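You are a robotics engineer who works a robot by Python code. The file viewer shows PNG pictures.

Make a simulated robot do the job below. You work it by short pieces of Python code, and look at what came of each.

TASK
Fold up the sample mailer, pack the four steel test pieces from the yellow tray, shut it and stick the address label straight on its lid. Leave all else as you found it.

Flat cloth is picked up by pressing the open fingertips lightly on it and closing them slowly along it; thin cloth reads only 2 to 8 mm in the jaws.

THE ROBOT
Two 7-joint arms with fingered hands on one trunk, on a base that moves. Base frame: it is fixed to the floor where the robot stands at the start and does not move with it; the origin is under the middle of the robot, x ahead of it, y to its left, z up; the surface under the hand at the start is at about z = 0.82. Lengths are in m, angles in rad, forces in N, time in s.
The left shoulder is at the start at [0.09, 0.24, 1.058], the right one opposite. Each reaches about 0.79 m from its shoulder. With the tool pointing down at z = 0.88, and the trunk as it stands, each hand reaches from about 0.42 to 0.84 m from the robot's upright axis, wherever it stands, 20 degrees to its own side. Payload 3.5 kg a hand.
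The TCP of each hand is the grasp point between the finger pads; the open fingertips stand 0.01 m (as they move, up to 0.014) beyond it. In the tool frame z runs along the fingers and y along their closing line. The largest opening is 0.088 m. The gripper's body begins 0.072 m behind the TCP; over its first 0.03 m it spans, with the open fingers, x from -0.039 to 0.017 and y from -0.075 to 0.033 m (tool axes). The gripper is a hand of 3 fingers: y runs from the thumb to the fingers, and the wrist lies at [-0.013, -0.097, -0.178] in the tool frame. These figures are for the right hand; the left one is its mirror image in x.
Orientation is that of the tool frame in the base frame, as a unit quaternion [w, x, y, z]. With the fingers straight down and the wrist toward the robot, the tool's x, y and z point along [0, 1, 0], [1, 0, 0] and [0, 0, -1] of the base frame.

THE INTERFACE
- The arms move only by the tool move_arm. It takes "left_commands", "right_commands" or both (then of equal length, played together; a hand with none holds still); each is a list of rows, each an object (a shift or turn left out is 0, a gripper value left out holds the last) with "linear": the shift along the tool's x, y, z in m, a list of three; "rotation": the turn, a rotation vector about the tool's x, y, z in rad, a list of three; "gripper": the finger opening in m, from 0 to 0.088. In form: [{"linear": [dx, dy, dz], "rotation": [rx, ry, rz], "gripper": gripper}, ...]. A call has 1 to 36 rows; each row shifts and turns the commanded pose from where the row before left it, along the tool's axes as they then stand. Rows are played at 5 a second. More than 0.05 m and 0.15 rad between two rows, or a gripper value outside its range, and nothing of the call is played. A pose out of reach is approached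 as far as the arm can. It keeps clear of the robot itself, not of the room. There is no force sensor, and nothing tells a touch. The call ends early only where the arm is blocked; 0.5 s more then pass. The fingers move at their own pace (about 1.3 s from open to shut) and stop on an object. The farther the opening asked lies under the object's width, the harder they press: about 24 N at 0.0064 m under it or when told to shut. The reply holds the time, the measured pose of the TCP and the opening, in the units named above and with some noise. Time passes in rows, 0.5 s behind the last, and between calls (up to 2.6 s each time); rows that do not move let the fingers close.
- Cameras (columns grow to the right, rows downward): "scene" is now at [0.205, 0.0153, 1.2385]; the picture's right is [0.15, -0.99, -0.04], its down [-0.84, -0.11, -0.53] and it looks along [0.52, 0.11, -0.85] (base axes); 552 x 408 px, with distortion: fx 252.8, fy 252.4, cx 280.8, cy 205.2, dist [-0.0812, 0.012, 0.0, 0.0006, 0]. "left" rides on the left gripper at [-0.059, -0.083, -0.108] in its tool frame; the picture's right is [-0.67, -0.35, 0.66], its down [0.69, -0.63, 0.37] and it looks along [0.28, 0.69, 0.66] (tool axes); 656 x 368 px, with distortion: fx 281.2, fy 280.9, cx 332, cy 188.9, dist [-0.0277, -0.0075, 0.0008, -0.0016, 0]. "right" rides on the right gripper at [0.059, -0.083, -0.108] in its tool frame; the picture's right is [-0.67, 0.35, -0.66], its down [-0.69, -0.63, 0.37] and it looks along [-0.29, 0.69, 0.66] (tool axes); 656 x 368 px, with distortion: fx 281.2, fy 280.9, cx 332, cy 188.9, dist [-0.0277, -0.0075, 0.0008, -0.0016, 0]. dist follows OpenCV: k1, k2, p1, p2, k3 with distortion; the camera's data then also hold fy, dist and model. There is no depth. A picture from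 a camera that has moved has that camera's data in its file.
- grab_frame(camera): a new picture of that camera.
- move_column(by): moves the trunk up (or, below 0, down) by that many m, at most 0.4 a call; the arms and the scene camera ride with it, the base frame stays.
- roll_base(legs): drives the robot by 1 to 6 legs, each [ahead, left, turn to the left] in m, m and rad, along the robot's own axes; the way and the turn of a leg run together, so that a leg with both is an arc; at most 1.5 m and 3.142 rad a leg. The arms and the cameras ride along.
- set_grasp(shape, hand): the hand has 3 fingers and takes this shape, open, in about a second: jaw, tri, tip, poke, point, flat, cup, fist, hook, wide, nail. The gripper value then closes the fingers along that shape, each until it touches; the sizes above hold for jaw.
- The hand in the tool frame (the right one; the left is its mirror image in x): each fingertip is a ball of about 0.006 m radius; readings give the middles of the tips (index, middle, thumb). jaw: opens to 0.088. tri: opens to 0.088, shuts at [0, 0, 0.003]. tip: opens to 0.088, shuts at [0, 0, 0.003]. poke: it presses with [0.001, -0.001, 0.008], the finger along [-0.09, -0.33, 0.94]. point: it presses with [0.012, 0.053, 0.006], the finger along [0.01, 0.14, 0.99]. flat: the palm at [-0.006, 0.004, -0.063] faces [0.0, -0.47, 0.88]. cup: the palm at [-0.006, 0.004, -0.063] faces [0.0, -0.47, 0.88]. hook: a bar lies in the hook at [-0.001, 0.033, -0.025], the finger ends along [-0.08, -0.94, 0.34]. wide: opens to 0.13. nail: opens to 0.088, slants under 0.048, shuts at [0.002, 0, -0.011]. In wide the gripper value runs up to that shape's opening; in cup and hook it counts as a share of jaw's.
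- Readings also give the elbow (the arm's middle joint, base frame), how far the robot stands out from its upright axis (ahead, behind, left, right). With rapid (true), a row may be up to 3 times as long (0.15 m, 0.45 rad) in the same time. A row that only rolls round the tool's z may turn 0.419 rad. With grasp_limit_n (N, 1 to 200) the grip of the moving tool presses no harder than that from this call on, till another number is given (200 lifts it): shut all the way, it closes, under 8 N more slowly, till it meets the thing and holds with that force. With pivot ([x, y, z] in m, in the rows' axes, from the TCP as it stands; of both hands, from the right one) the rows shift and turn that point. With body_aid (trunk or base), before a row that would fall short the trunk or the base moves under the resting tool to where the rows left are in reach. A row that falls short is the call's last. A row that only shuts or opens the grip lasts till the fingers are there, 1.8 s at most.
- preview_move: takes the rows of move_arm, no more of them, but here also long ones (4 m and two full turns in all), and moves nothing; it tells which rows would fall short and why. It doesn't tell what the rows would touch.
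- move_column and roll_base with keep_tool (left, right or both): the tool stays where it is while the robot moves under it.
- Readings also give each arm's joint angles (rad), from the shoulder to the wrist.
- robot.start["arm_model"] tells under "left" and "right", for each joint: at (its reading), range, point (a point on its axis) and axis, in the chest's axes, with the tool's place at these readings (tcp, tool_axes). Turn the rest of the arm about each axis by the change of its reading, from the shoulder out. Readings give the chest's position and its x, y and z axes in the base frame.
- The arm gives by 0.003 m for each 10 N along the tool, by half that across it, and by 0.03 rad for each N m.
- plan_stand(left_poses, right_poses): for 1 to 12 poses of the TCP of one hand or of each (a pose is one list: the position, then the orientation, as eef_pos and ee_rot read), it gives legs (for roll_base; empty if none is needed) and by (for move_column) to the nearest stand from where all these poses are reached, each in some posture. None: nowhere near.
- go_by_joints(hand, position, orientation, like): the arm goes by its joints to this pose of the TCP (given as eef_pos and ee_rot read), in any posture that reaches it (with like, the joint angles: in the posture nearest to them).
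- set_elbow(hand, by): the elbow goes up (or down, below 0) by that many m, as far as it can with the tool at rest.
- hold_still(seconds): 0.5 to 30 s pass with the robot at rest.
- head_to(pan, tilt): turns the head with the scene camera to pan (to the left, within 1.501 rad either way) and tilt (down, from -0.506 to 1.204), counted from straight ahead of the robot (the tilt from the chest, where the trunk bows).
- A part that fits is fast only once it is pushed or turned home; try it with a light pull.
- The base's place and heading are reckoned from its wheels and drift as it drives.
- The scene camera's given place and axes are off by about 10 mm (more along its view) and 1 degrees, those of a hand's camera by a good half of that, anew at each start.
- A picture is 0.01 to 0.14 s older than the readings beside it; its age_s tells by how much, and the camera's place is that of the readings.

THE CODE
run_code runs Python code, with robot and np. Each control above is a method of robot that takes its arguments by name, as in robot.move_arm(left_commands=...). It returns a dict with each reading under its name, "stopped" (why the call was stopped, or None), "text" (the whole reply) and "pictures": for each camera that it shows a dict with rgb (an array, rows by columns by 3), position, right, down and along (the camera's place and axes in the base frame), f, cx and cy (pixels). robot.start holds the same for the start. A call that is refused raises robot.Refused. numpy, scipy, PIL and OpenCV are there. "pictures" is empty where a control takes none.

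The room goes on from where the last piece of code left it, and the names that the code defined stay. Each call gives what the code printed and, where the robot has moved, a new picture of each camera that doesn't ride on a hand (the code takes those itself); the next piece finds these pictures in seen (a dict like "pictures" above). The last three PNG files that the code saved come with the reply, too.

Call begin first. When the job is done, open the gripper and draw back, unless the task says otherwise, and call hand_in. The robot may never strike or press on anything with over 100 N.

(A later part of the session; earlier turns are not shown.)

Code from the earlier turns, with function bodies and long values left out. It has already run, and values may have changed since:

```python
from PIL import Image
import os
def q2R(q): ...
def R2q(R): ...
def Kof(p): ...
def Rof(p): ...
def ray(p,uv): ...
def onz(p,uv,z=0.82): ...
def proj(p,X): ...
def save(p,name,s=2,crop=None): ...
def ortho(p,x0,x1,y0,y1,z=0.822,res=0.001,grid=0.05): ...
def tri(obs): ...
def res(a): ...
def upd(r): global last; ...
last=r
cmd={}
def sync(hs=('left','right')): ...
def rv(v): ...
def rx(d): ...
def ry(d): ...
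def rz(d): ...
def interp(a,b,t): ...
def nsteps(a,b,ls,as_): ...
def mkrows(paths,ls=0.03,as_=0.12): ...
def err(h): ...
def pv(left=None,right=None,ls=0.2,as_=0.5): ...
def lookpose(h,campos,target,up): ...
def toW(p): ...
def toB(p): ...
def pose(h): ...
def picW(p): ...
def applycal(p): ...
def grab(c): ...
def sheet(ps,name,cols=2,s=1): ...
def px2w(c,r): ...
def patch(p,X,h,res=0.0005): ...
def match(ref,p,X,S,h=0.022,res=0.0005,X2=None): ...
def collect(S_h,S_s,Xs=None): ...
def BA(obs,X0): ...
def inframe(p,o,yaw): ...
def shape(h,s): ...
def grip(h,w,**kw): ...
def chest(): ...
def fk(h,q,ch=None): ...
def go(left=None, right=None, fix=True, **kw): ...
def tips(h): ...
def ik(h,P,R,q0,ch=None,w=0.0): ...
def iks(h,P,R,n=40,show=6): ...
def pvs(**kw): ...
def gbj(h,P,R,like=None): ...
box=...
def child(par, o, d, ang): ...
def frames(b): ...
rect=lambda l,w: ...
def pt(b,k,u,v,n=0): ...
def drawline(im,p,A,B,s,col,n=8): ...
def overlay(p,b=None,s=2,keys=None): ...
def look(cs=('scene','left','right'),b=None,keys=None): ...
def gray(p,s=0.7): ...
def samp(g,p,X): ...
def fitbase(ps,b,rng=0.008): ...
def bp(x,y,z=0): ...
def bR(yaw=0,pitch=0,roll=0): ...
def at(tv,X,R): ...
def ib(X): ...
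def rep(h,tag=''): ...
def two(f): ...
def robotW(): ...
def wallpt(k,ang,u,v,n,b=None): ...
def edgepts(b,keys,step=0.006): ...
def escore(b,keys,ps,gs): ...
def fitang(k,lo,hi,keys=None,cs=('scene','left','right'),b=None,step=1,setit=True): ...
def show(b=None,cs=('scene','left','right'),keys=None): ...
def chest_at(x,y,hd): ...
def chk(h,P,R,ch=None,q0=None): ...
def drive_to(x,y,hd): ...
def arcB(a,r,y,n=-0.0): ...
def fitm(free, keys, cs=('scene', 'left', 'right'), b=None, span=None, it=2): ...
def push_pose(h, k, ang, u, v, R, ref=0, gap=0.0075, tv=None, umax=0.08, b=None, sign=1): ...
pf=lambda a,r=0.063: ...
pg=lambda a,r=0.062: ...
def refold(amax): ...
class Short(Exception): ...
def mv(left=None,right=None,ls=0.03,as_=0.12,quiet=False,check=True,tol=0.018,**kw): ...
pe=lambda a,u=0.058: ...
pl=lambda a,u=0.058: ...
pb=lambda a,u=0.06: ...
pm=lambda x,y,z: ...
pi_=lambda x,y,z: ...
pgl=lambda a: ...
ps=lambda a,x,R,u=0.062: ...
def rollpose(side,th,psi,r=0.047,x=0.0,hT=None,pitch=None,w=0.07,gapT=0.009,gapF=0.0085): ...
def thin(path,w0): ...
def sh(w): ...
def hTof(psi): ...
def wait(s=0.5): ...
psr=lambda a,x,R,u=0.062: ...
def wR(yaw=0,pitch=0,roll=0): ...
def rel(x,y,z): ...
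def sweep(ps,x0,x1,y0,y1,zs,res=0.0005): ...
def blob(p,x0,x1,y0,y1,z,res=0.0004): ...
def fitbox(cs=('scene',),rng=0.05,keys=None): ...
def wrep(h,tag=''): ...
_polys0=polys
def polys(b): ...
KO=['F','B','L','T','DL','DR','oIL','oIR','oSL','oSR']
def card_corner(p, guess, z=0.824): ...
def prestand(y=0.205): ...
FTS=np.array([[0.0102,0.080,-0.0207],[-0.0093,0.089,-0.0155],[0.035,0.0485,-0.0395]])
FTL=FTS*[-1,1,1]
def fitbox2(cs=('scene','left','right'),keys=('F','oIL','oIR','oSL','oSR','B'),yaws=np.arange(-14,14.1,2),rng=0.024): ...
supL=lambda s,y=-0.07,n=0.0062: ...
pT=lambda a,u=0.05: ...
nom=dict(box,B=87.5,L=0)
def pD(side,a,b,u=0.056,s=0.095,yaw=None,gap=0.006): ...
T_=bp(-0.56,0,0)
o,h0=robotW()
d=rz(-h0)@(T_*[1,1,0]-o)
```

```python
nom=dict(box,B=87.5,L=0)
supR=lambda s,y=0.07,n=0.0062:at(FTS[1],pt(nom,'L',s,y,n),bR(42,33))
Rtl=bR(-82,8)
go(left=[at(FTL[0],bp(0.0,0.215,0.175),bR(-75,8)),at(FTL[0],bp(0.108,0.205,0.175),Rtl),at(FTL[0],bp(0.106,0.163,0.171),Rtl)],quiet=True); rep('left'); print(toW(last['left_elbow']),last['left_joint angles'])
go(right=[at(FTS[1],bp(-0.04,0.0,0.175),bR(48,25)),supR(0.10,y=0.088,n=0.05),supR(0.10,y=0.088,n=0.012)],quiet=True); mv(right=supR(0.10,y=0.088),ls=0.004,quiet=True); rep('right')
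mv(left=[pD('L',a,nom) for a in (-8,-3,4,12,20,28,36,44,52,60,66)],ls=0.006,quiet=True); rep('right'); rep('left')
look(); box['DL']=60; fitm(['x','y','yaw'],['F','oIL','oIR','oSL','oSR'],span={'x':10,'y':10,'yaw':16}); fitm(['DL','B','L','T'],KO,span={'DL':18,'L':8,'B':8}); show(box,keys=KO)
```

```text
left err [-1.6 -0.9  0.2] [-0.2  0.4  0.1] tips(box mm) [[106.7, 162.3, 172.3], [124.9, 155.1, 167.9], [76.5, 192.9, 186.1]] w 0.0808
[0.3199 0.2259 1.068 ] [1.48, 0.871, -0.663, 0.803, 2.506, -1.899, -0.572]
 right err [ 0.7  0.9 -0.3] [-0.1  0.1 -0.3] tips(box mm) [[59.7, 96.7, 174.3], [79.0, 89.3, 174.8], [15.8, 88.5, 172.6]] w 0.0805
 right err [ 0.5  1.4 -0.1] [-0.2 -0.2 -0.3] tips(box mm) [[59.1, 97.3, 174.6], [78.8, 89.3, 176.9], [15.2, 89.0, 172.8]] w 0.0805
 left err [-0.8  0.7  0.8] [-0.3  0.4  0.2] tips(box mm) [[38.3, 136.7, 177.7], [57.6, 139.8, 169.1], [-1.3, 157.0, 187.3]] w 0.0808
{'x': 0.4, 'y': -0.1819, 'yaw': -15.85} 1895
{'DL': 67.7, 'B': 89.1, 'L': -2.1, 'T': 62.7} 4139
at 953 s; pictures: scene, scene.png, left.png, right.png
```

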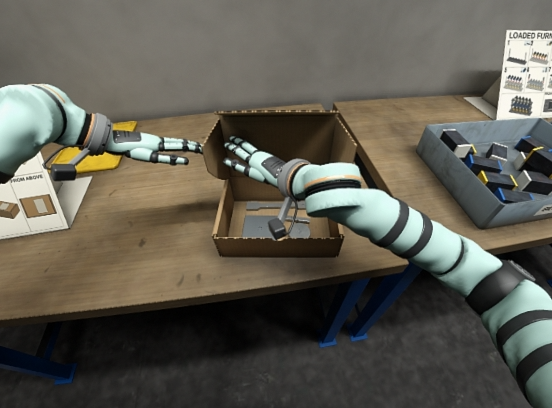

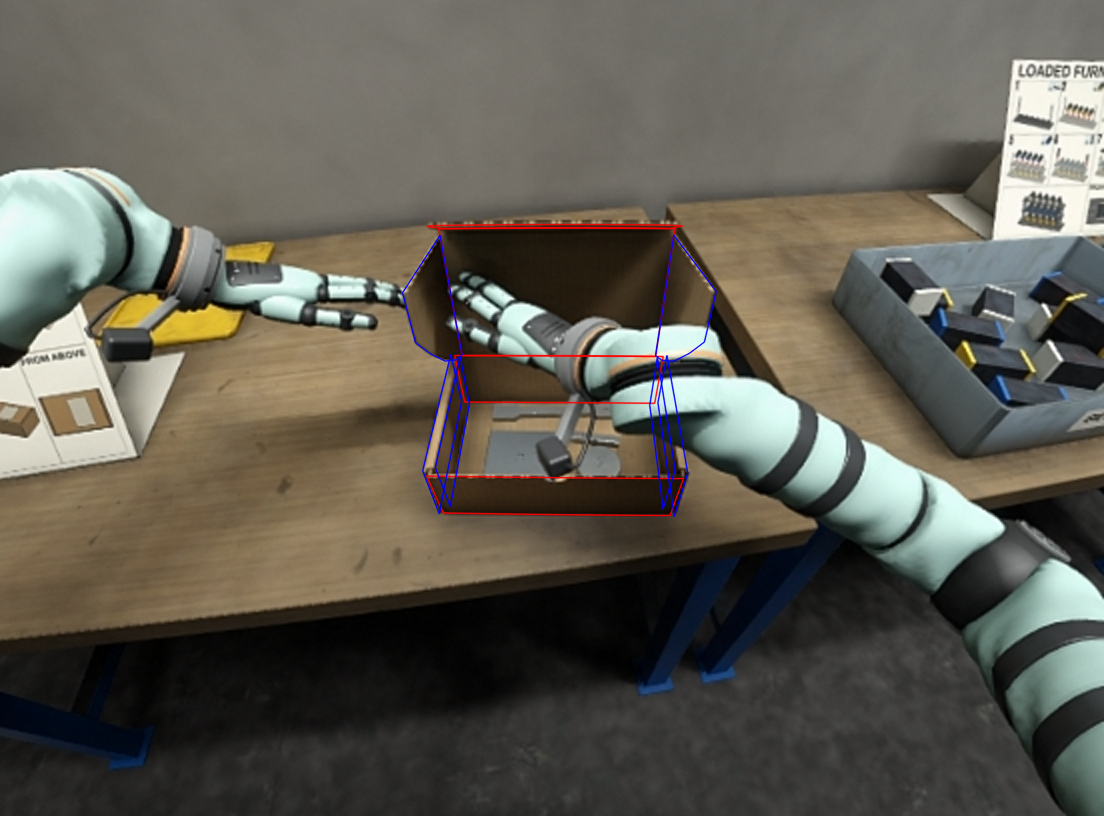

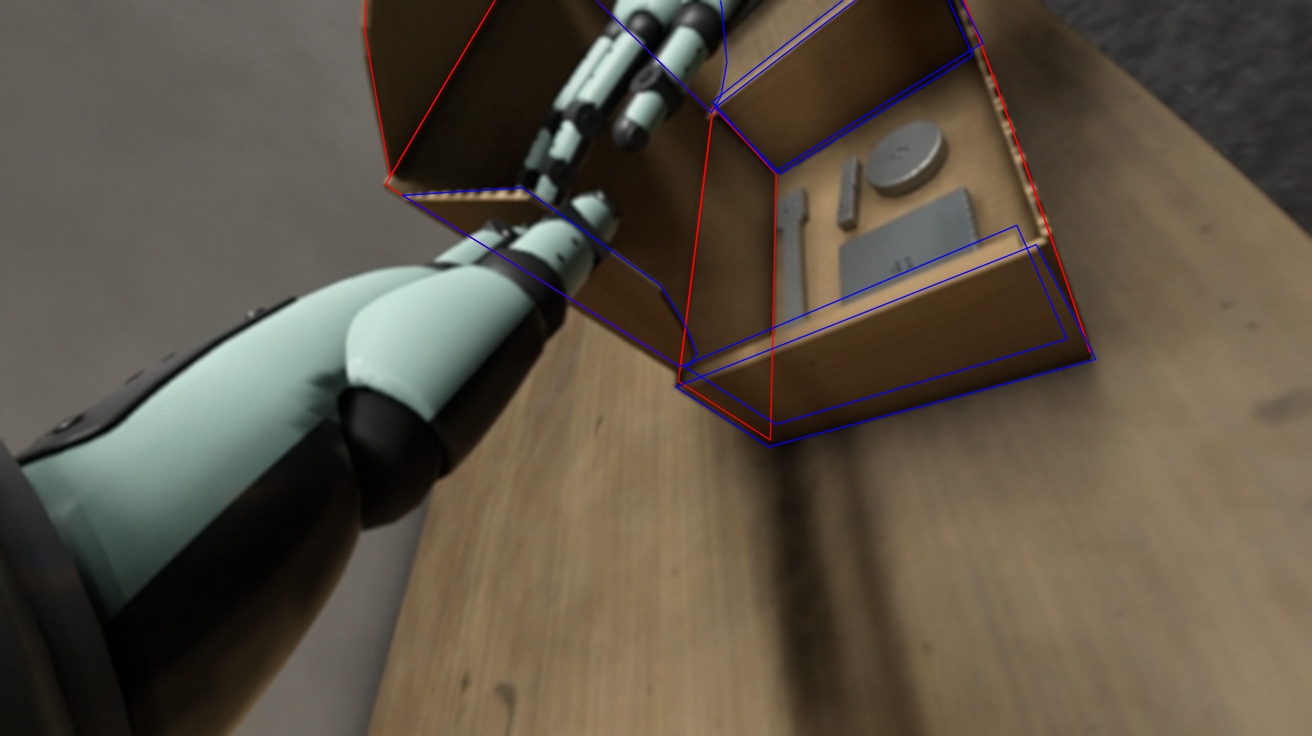

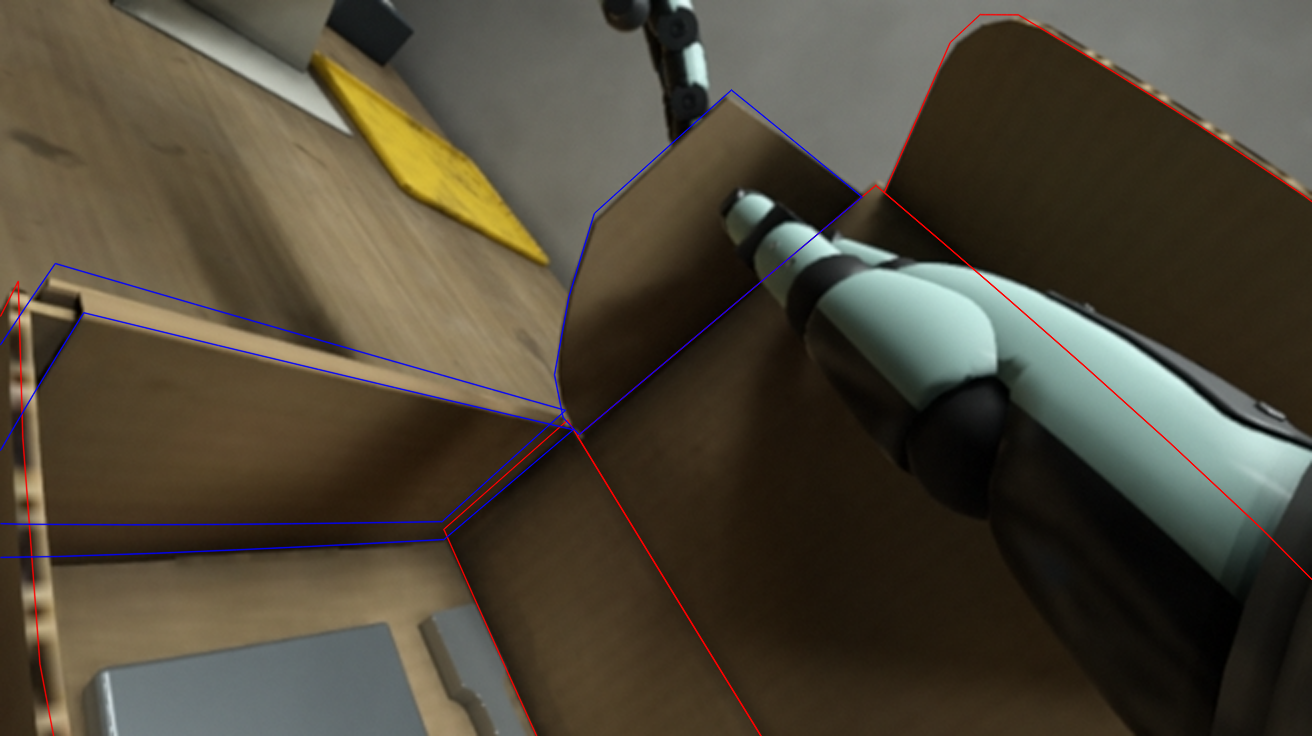

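```python
box['yaw']=-15.4; nom=dict(box,B=87.5,L=0)
mv(left=[pD('L',a,nom) for a in (72,78,85,91,97)],right=[supR(0.10,y=y) for y in (0.082,0.074,0.066,0.06,0.055)],ls=0.006,quiet=True); rep('right'); rep('left')
mv(left=[pD('L',a,nom,yaw=y) for a,y in ((88,50),(75,50),(62,50),(50,50))],ls=0.01,quiet=True)
go(right=[supR(0.10,y=0.05,n=0.04),at(FTS[1],bp(-0.05,0.0,0.175),bR(46,28)),at(FTS[1],bp(-0.05,-0.165,0.175),bR(50,8)),pD('R',48,nom,yaw=50,u=0.05,s=0.103)],quiet=True)
go(left=pD('L',48,nom,yaw=50,u=0.05,s=0.103),quiet=True)
look(); box['DL']=62; fitm(['x','y','yaw'],['F','oIL','oIR','oSL','oSR'],span={'x':6,'y':6,'yaw':8}); fitm(['DL','DR','B','L','T'],KO,span={'DL':18,'L':8,'B':8}); show(box,keys=KO); rep('right'); rep('left')
```

```text
right err [-0.3  1.  -0.3] [-0.1 -0.1 -0.5] tips(box mm) [[58.7, 63.5, 174.4], [78.6, 55.6, 175.6], [14.8, 55.3, 172.6]] w 0.0805
 left err [-0.7 -0.3  1.5] [-0.2  0.5  0.2] tips(box mm) [[28.6, 109.0, 172.9], [48.5, 113.7, 169.9], [-12.4, 120.0, 188.3]] w 0.0808
{'x': 0.3986, 'y': -0.1826, 'yaw': -15.4} 2354
{'DL': 62.0, 'DR': 60.6, 'B': 87.7, 'L': -2.8, 'T': 63.4} 4401
 right err [-1.6 -0.9  0.5] [-0.2 -0.4 -0.5] tips(box mm) [[54.7, -147.4, 179.8], [75.0, -153.6, 176.8], [14.1, -159.4, 194.1]] w 0.0805
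 left err [-0.6  1.3 -0.3] [-0.  -0.1  0. ] tips(box mm) [[56.5, 148.4, 180.1], [74.5, 154.2, 175.2], [13.4, 160.5, 193.1]] w 0.0
at 964 s; pictures: scene, scene.png, left.png, right.png
```

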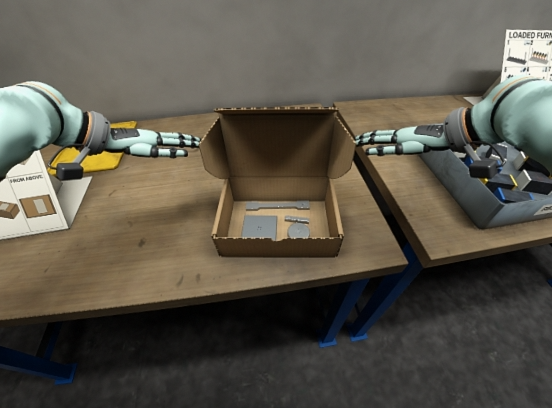

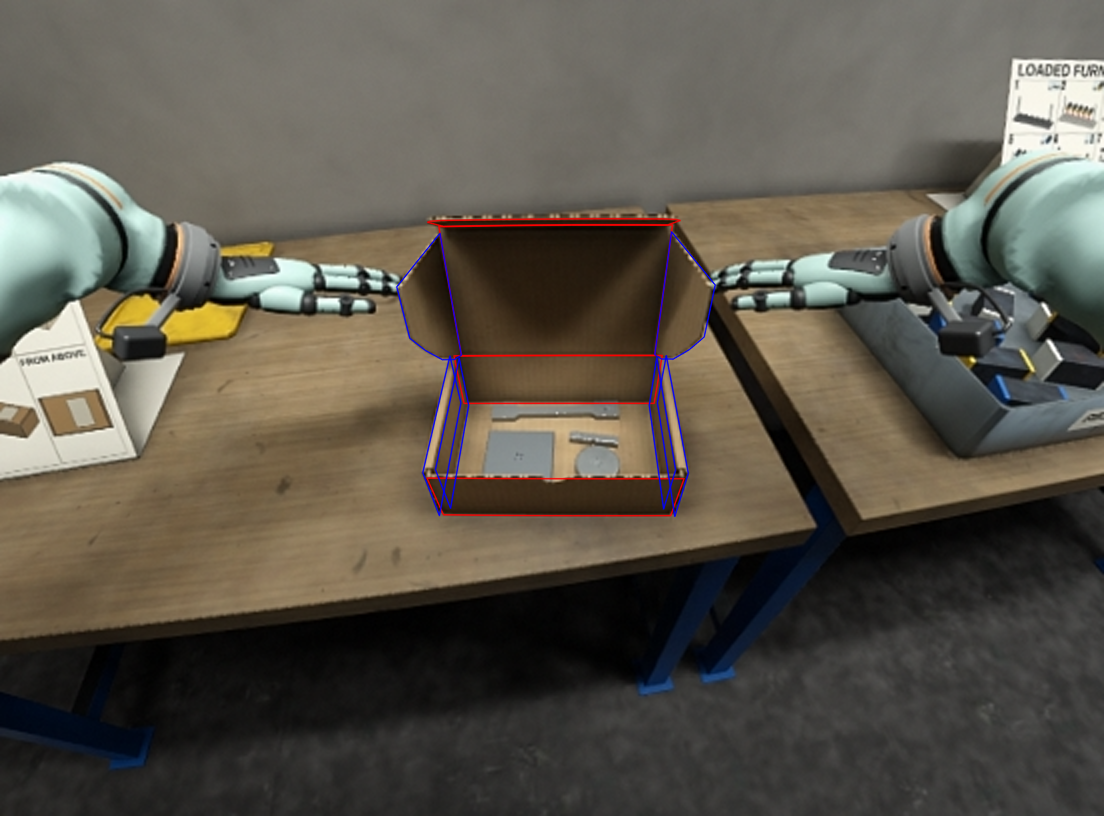

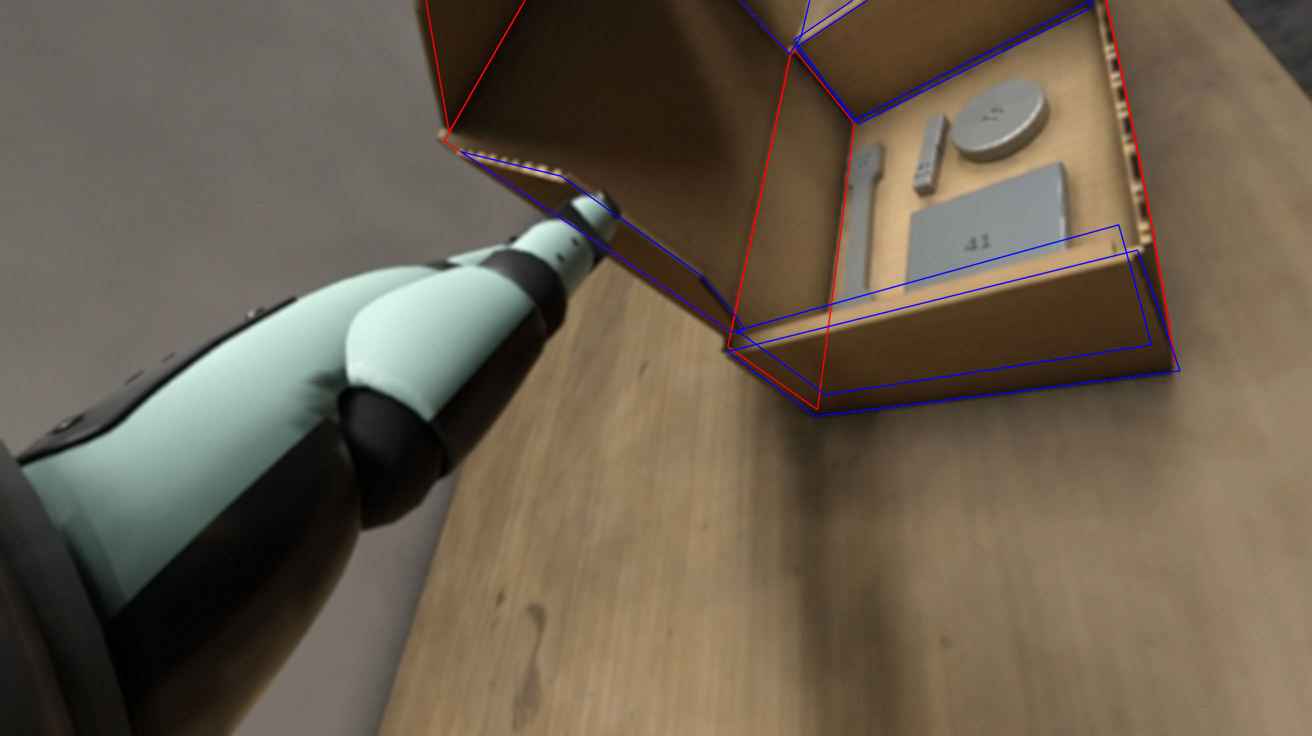

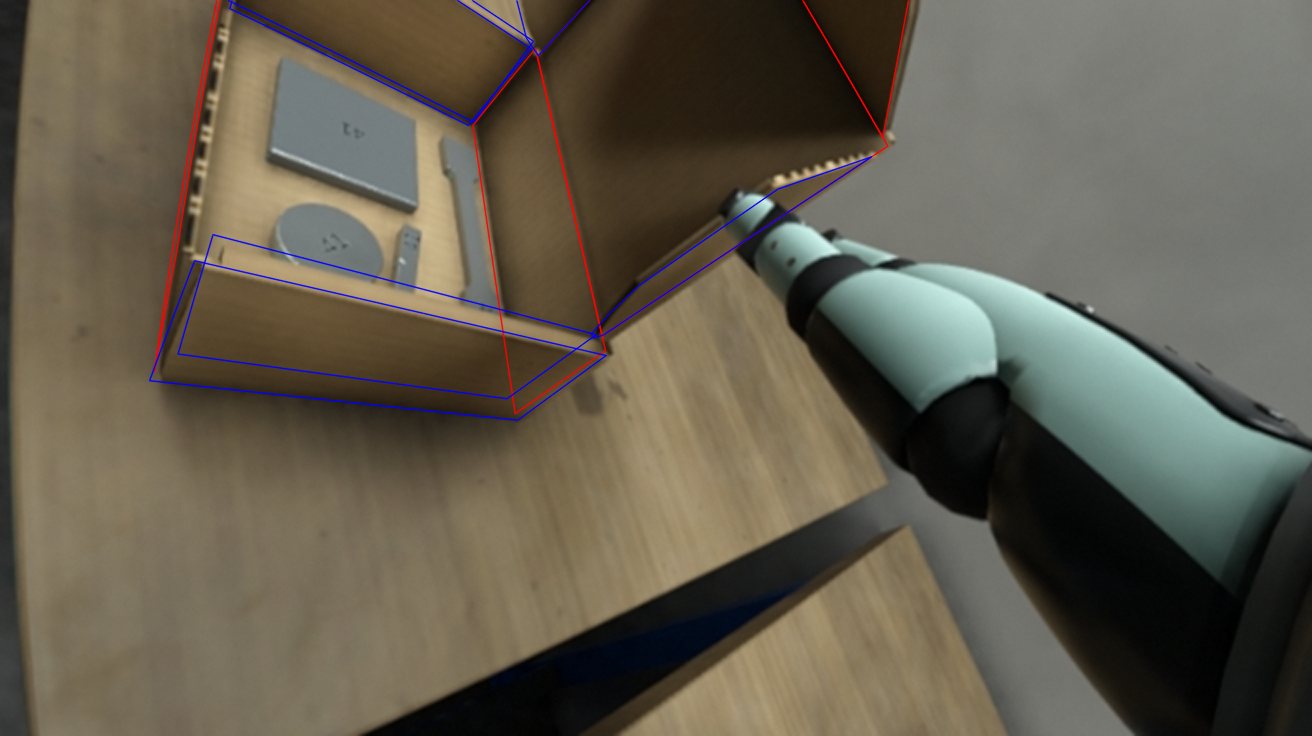

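```python
import inspect
print(box); print(nom)
rep('left'); rep('right')
```

```text
{'x': 0.3986, 'y': -0.1826, 'yaw': -15.4, 'z': 0.8238, 'pitch': 0, 'roll': 0, 'F': 86.10000000000001, 'B': 87.69999999999999, 'L': -2.8, 'T': 63.39999999999999, 'FL': 90, 'FR': 90, 'BL': 90, 'BR': 90, 'DL': 62.0, 'DR': 60.59999999999999, 'SL': 90.0, 'SR': 90, 'IL': 180, 'IR': 180}
{'x': 0.4, 'y': -0.1819, 'yaw': -15.4, 'z': 0.8238, 'pitch': 0, 'roll': 0, 'F': 86.10000000000001, 'B': 87.5, 'L': 0, 'T': 62.69999999999999, 'FL': 90, 'FR': 90, 'BL': 90, 'BR': 90, 'DL': 67.7, 'DR': 61.29999999999999, 'SL': 90.0, 'SR': 90, 'IL': 180, 'IR': 180}
 left err [-0.6  1.3 -0.3] [-0.  -0.1  0. ] tips(box mm) [[56.5, 148.4, 180.1], [74.5, 154.2, 175.2], [13.4, 160.5, 193.1]] w 0.0
 right err [-1.6 -0.9  0.5] [-0.2 -0.4 -0.5] tips(box mm) [[54.7, -147.4, 179.8], [75.0, -153.6, 176.8], [14.1, -159.4, 194.1]] w 0.0805
at 964 s; pictures: none, as the robot has not moved
```

```python
look(b=box,keys=KO)
print(FTS,FTL)
print(last['left_joint_angles'] if 'left_joint_angles' in last else list(last.keys()))
```

```text
[[ 0.0102  0.08   -0.0207]
 [-0.0093  0.089  -0.0155]
 [ 0.035   0.0485 -0.0395]] [[-0.0102  0.08   -0.0207]
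 [ 0.0093  0.089  -0.0155]
 [-0.035   0.0485 -0.0395]]
['stopped', 'text', 't', 'left_eef_pos', 'left_ee_rot', 'left_gripper_width', 'left_shape', 'left_fingertips', 'left_joint angles', 'left_elbow', 'right_eef_pos', 'right_ee_rot', 'right_gripper_width', 'right_shape', 'right_fingertips', 'right_joint angles', 'right_elbow', "left joints allow a turn about the tool's z of", 'trunk travel left (down, up)', 'robot x, y, heading', 'stands out', 'chest position', 'chest axes', 'head pan, tilt', 'pictures']
at 964 s; pictures: scene.png, left.png, right.png
```

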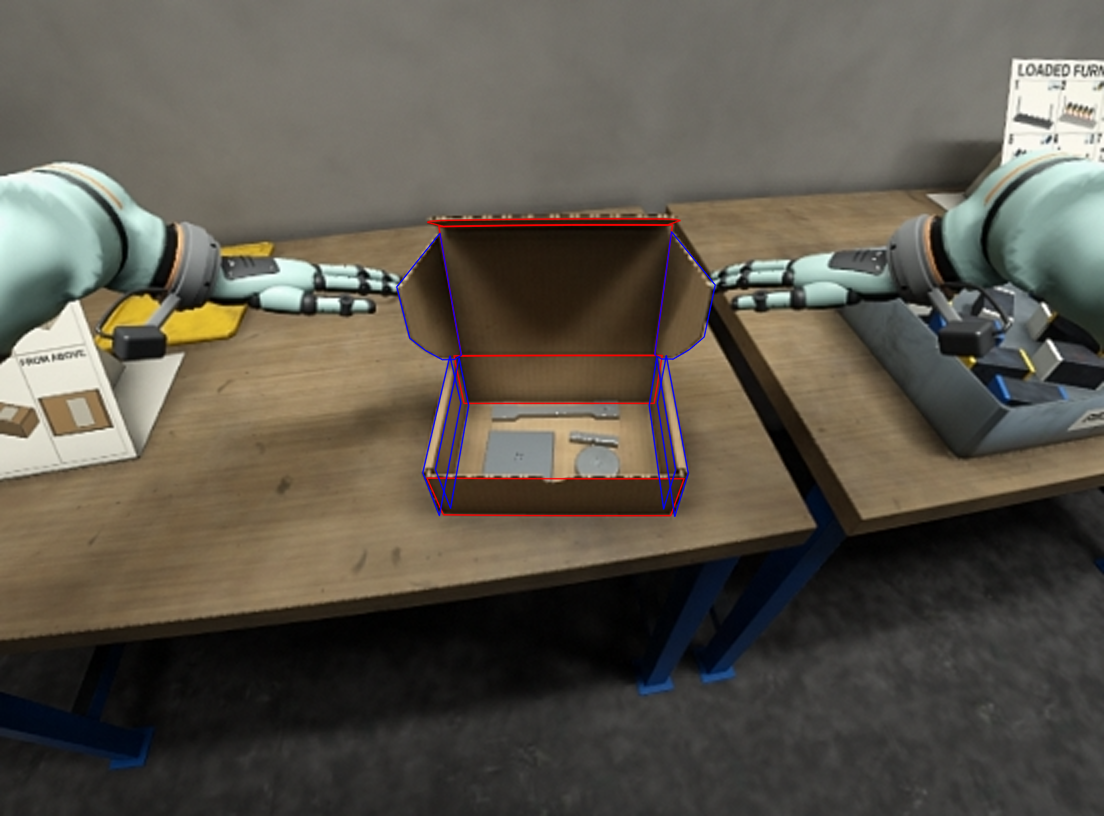

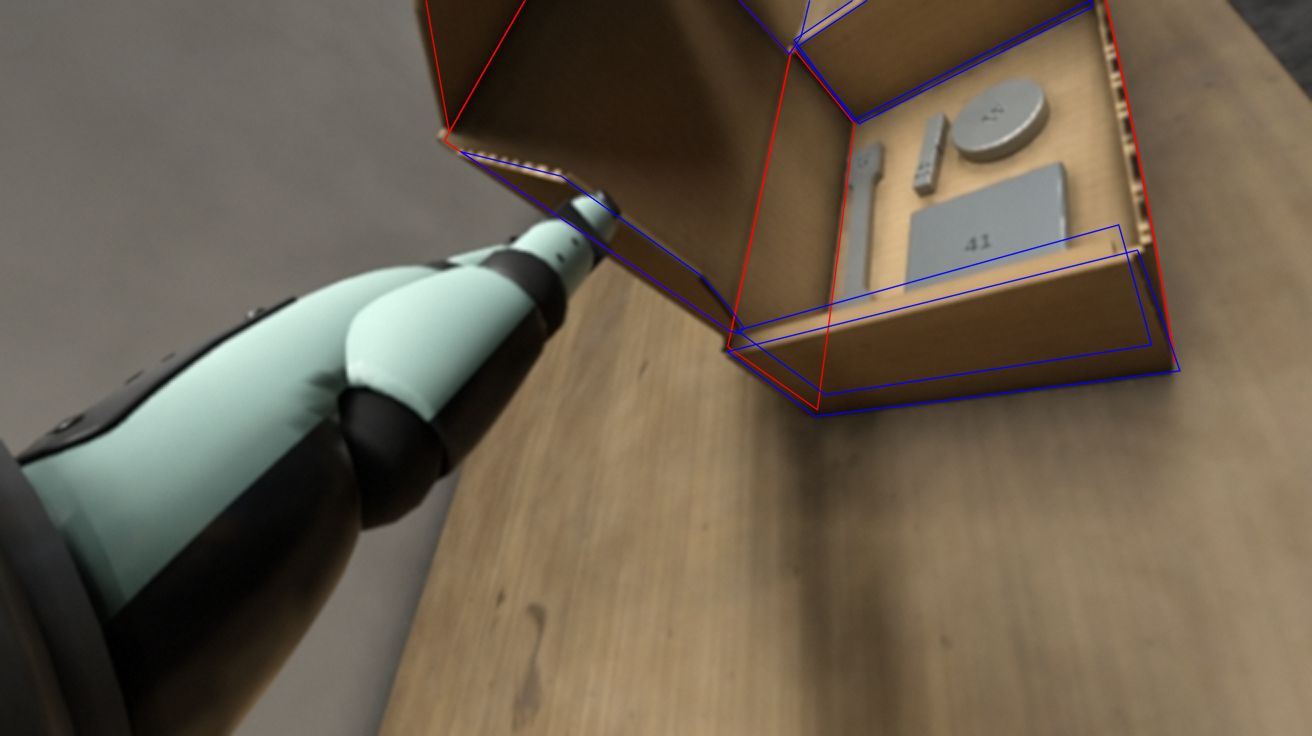

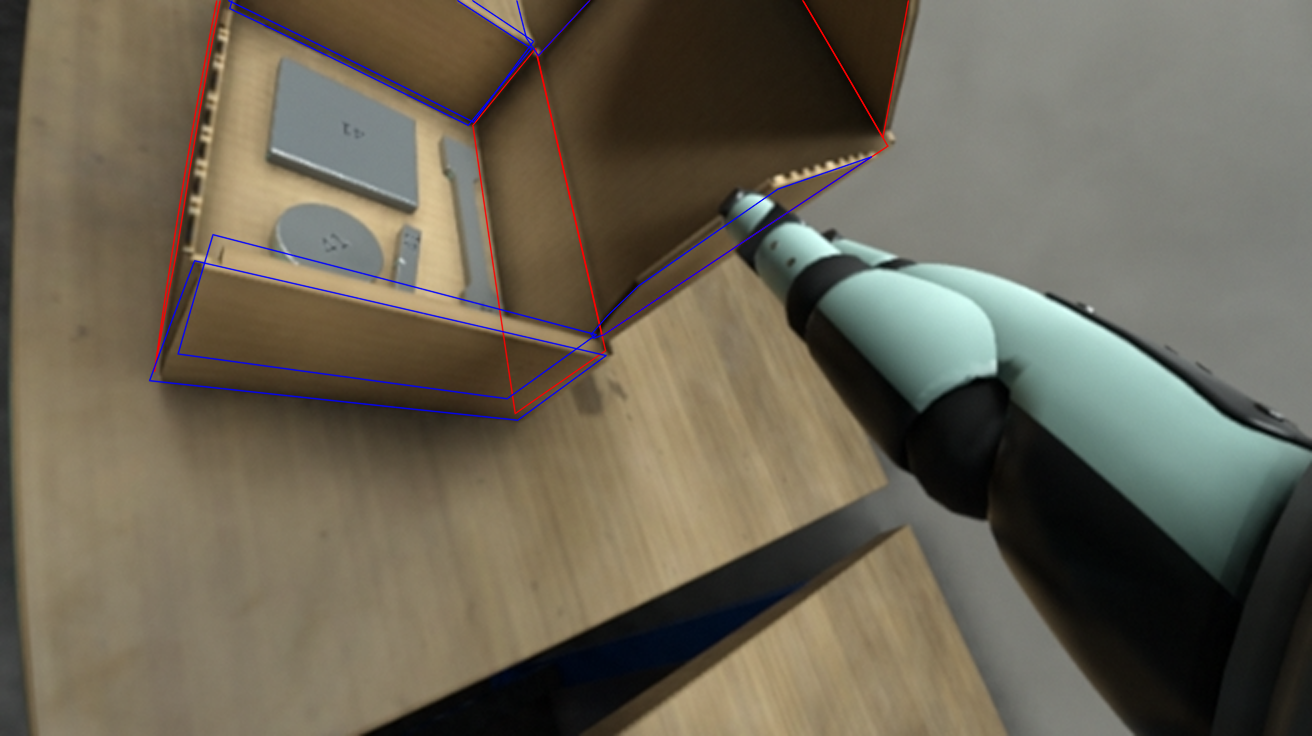

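```python
P=_polys0(dict(box,DL=90,DR=90)); f=frames(dict(box,DL=90,DR=90))
for k in ['DL','DR','T','F']:
    R,t=f[k]; print(k,np.round((P[k]-t)@R*1000,1)[:,:2].tolist())
A=[55,62,70,78,86,92,98]
mv(left=[pD('L',a,nom,yaw=50,u=0.05,s=0.103) for a in A],right=[pD('R',a,nom,yaw=50,u=0.05,s=0.103) for a in A],ls=0.008,quiet=True)
rep('left');rep('right')
box['DL']=box['DR']=96
look(b=box,keys=KO)
fitang('DL',75,110,keys=['DL','oDL']); fitang('DR',75,110,keys=['DR','oDR']); fitang('L',-10,15,keys=['L','T','DL','DR'])
show(box,keys=KO)
```

```text
DL [[-0.0, -1.0], [12.0, -3.0], [30.0, -15.0], [50.0, -40.0], [66.0, -65.0], [66.0, -120.0], [0.0, -143.0]]
DR [[0.0, 1.0], [12.0, 3.0], [30.0, 15.0], [50.0, 40.0], [66.0, 65.0], [66.0, 120.0], [0.0, 143.0]]
T [[0.0, -103.0], [55.0, -103.0], [65.0, -98.0], [69.5, -88.0], [69.5, 88.0], [65.0, 98.0], [55.0, 103.0], [0.0, 103.0]]
F [[0.0, -116.0], [74.5, -116.0], [74.5, 116.0], [-0.0, 116.0]]
 left err [-0.4  0.2  1.5] [-0.3 -0.   0.2] tips(box mm) [[36.9, 111.1, 180.4], [55.9, 115.2, 178.1], [-5.2, 121.4, 196.0]] w 0.0805
 right err [-0.2  0.2  0.8] [ 0.1 -0.3 -0.6] tips(box mm) [[37.7, -108.7, 180.5], [57.1, -114.2, 177.9], [-3.7, -119.8, 195.4]] w 0.0
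DL [(95.0, 688), (82.0, 476), (75.0, 458)] median 481
DR [(99.0, 767), (75.0, 535), (80.0, 528)] median 524
L [(-1.0, 1915), (15.0, 970)] median 1243
at 967 s; pictures: scene, scene.png, left.png, right.png
```

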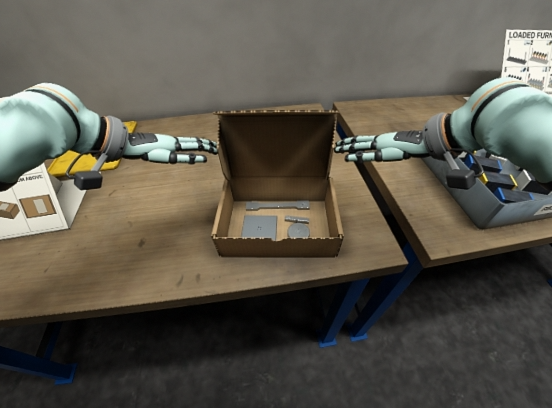

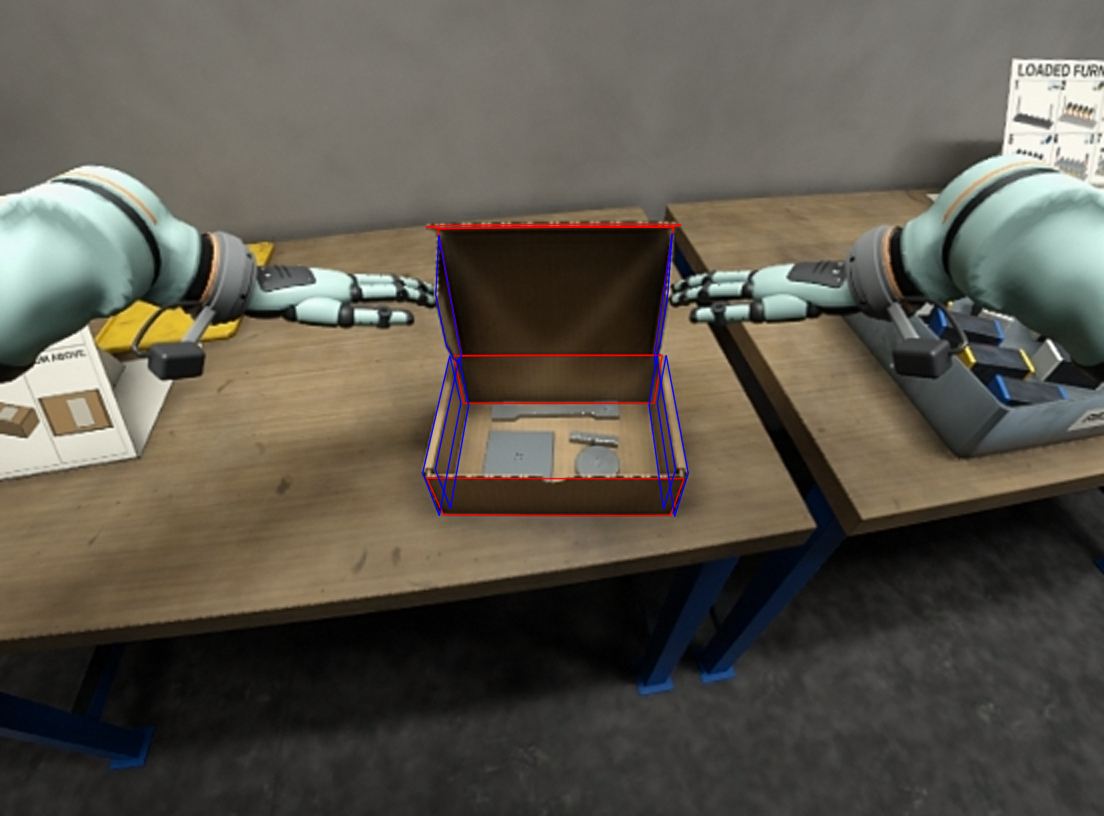

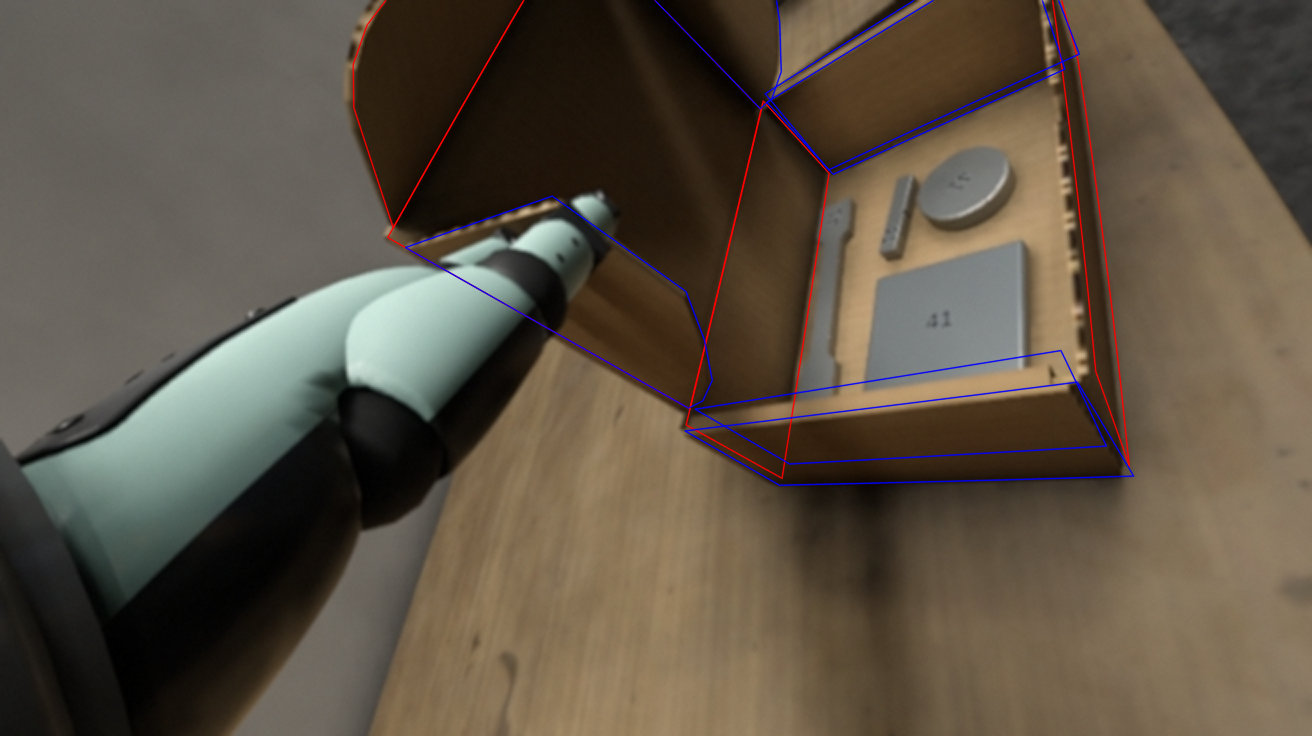

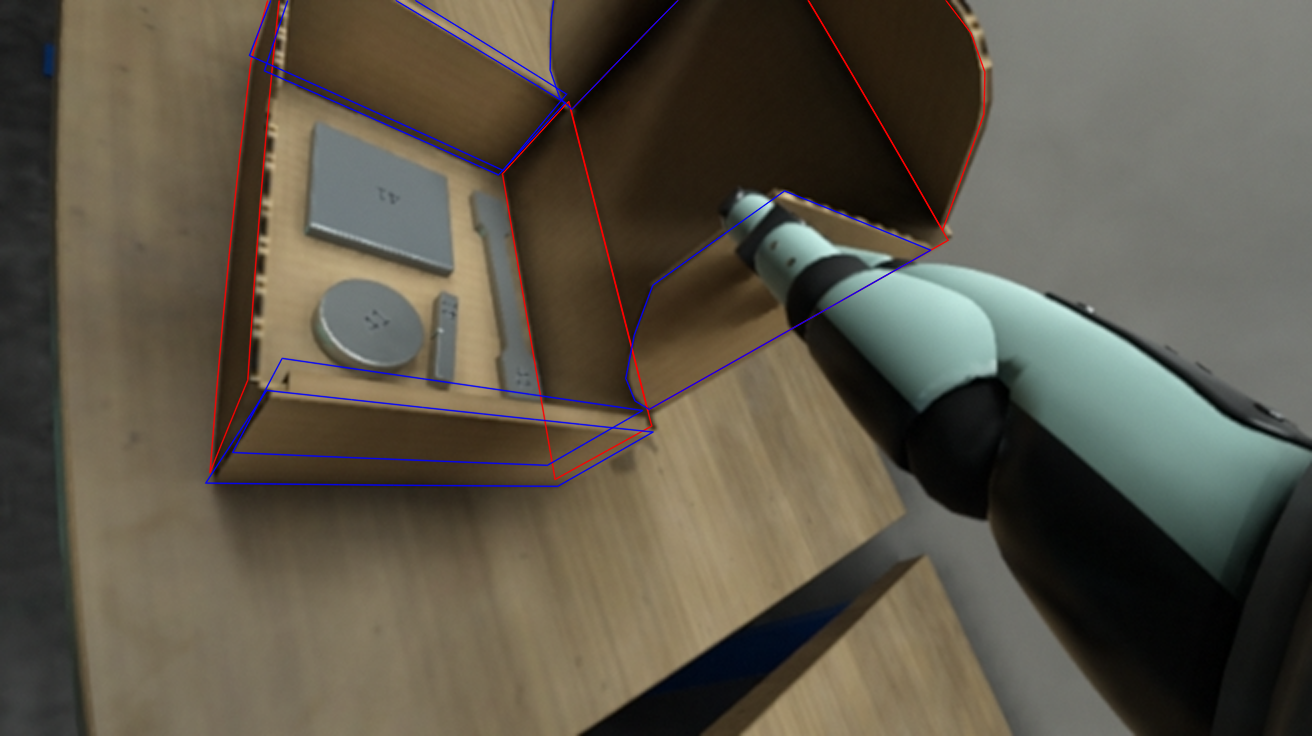

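```python
def lidposes(Ls,aL=102,aR=99,u=0.05,s=0.103):
    return dict(left=[pD('L',aL,dict(nom,L=L),yaw=50,u=u,s=s) for L in Ls],right=[pD('R',aR,dict(nom,L=L),yaw=50,u=u,s=s) for L in Ls])
mv(**lidposes([0,5,10,16]),ls=0.005,quiet=True)
rep('left');rep('right')
box['L']=14
look(b=box,keys=KO)
fitang('L',-5,25,keys=['L','T','DL','DR'])
fitm(['B','L','DL','DR','T'],KO,span={'B':5,'L':6,'DL':8,'DR':8,'T':6})
show(box,keys=KO)
```

```text
left err [-0.7  0.   1. ] [-0.3 -0.   0.2] tips(box mm) [[9.6, 105.3, 164.1], [28.5, 111.3, 160.8], [-32.6, 117.6, 178.7]] w 0.0001
 right err [0.  0.8 1.1] [ 0.1 -0.3 -0.6] tips(box mm) [[9.9, -106.4, 165.2], [29.9, -112.6, 161.4], [-30.8, -118.3, 178.9]] w 0.0
L [(-3.0, 1685), (13.0, 1117)] median 1116
{'B': 88.4, 'L': -3.7, 'DL': 92.2, 'DR': 94.1, 'T': 66.2} 4805
at 969 s; pictures: scene, scene.png, left.png, right.png
```

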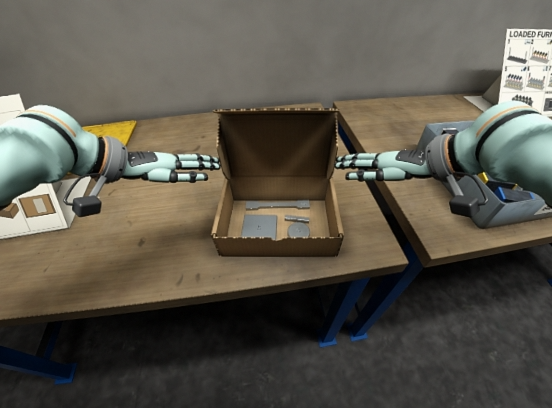

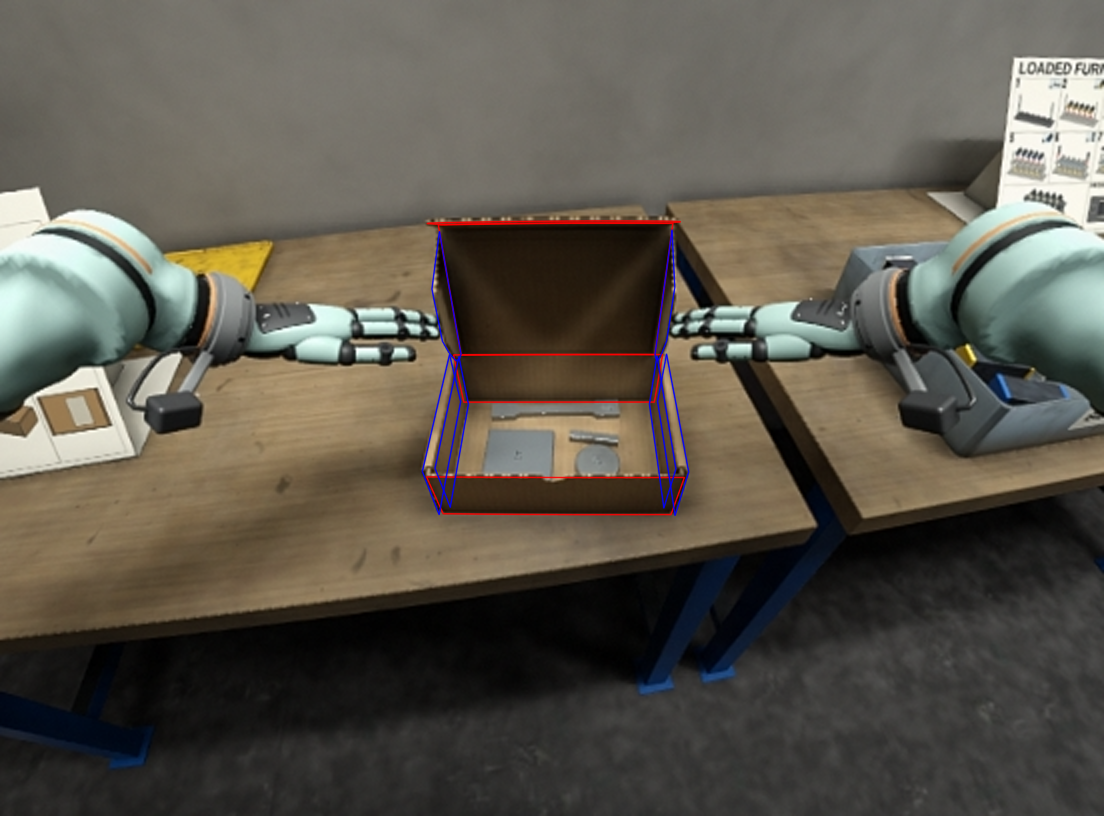

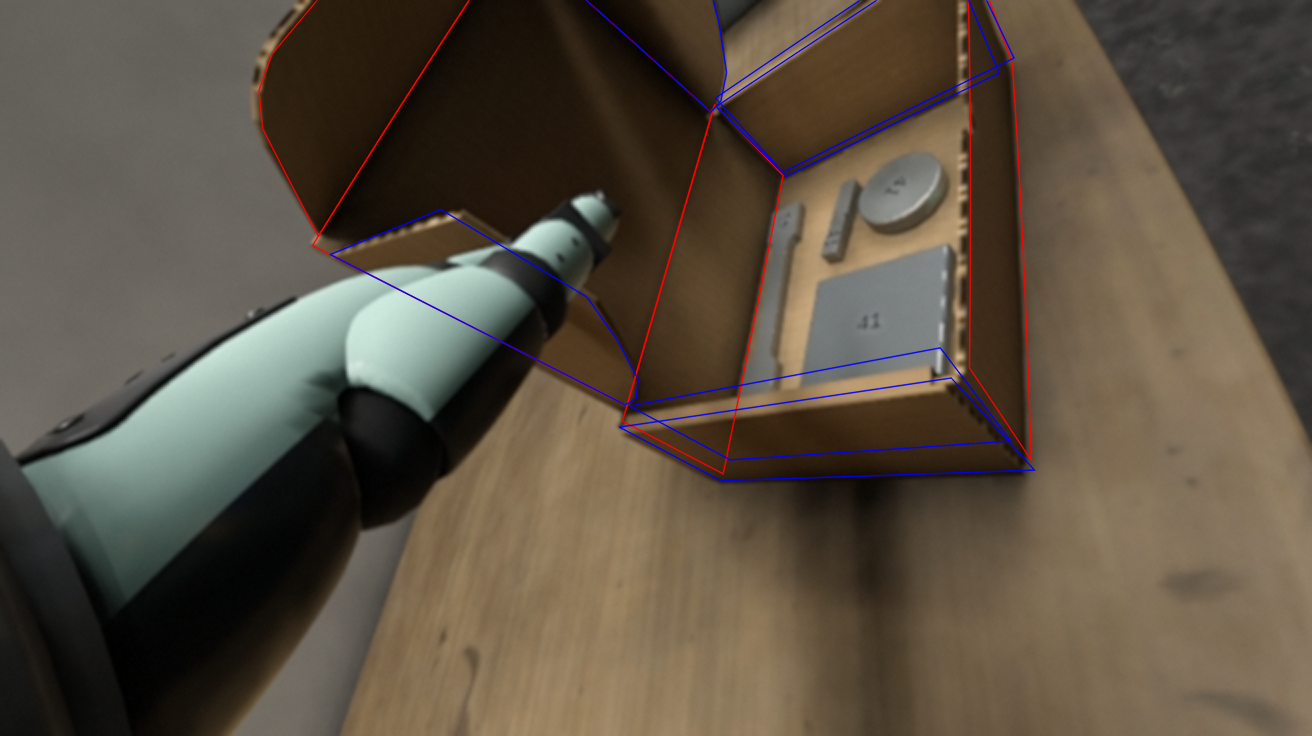

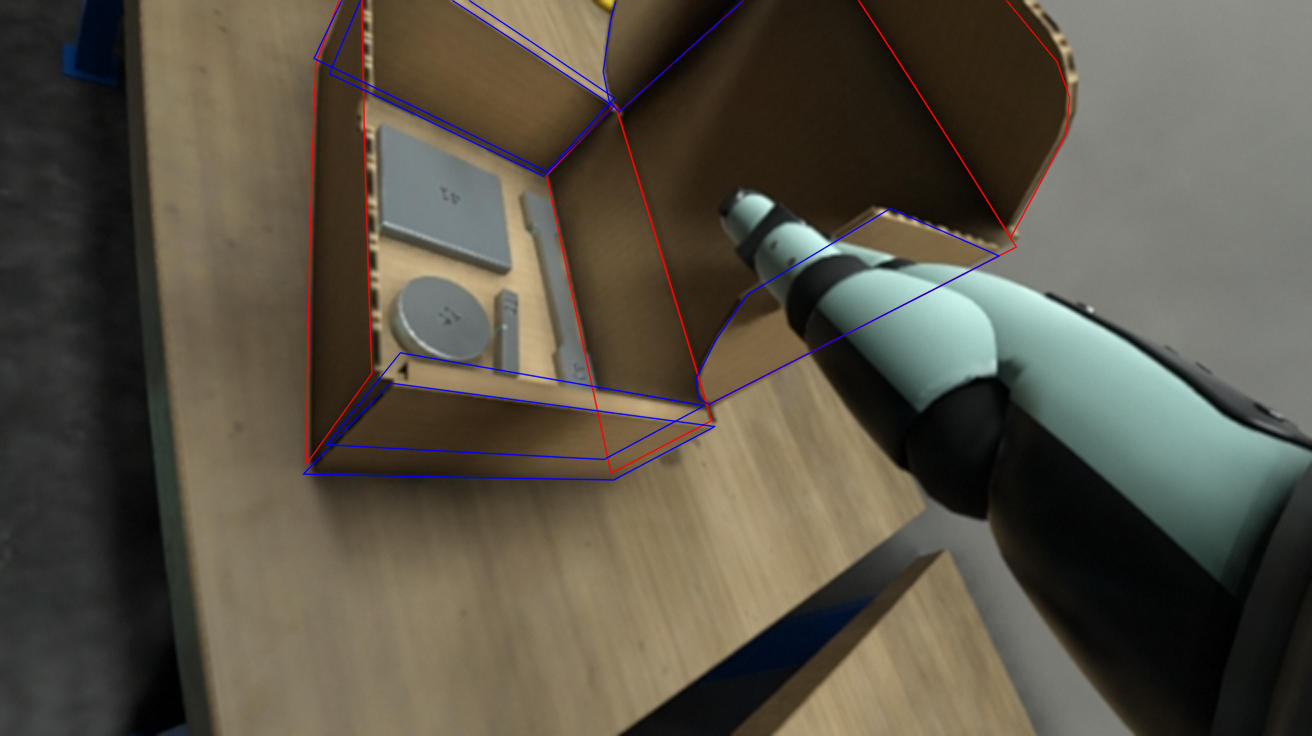

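```python
ey=rz(box['yaw'])@np.array([0,1.,0]); ex=rz(box['yaw'])@np.array([1.,0,0]); ez=np.array([0,0,1.])
mv(left=(cmd['left'][0]+0.075*ey,cmd['left'][1]),right=(cmd['right'][0]-0.075*ey,cmd['right'][1]),ls=0.012,quiet=True)
look(b=box,keys=KO)
box['DL']=box['DR']=68
fitang('DL',50,100,keys=['DL','oDL']); fitang('DR',50,100,keys=['DR','oDR'])
fitm(['x','y','yaw','B','L','DL','DR','T','F'],KO)
show(box,keys=KO)
def corner(side,L,a=97,u=0.046,s=0.098,sf=0.115,yf=0.086,tau=20,b=None,out=0,back=0):
    b=dict(b or nom,L=L); b['D'+side]=a; sg=1 if side=='R' else -1
    Rl,t=frames(b)['L']; inw=sg*Rl[:,1]
    A=pt(b,'D'+side,u,sg*s,-0.0085); Bc=pt(b,'L',sf,-sg*yf,-0.0088-back)
    y=Bc-A; w=np.linalg.norm(y)-0.012; y/=np.linalg.norm(y)
    z=inw*np.cos(np.radians(tau))-ez*np.sin(np.radians(tau)); z-=y*(z@y); z/=np.linalg.norm(z)
    R=np.stack([np.cross(y,z),y,z],1)
    return (A-R@np.array([0,-(w/2+0.006),0.0025])-out*inw,R,w)
print(last['left_joint angles'],last['right_joint angles'])
for L in (-3,20,45,60):
    P,R,w=corner('R',L); print(L,np.round(ib(P),3),round(w,4),'wrist',np.round(ib(P+R@[-0.013,-0.097,-0.178]),3),'cam',np.round(ib(P+R@[0.059,-0.083,-0.108]),3))
```

```text
DL [(69.0, 680), (52.0, 489)] median 422
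DR [(71.0, 739), (55.0, 512), (95.0, 428)] median 447
{'x': 0.4, 'y': -0.1833, 'yaw': -15.65, 'B': 88.4, 'L': -4.4, 'DL': 66.9, 'DR': 71.0, 'T': 66.9, 'F': 86.1} 4550
[0.925, 1.468, -0.492, 1.979, 2.04, -1.112, 0.12] [0.866, 1.435, -0.408, 2.002, 1.998, -1.157, 0.182]
-3 [ 0.073 -0.099  0.184] 0.0509 wrist [ 0.041 -0.294  0.228] cam [ 0.01  -0.205  0.266]
20 [ 0.031 -0.099  0.172] 0.0509 wrist [-0.008 -0.297  0.191] cam [-0.053 -0.211  0.219]
45 [-0.005 -0.099  0.141] 0.0509 wrist [-0.03  -0.3    0.133] cam [-0.091 -0.22   0.147]
60 [-0.019 -0.099  0.117] 0.0509 wrist [-0.027 -0.301  0.098] cam [-0.095 -0.226  0.1  ]
at 971 s; pictures: scene, scene.png, left.png, right.png
```

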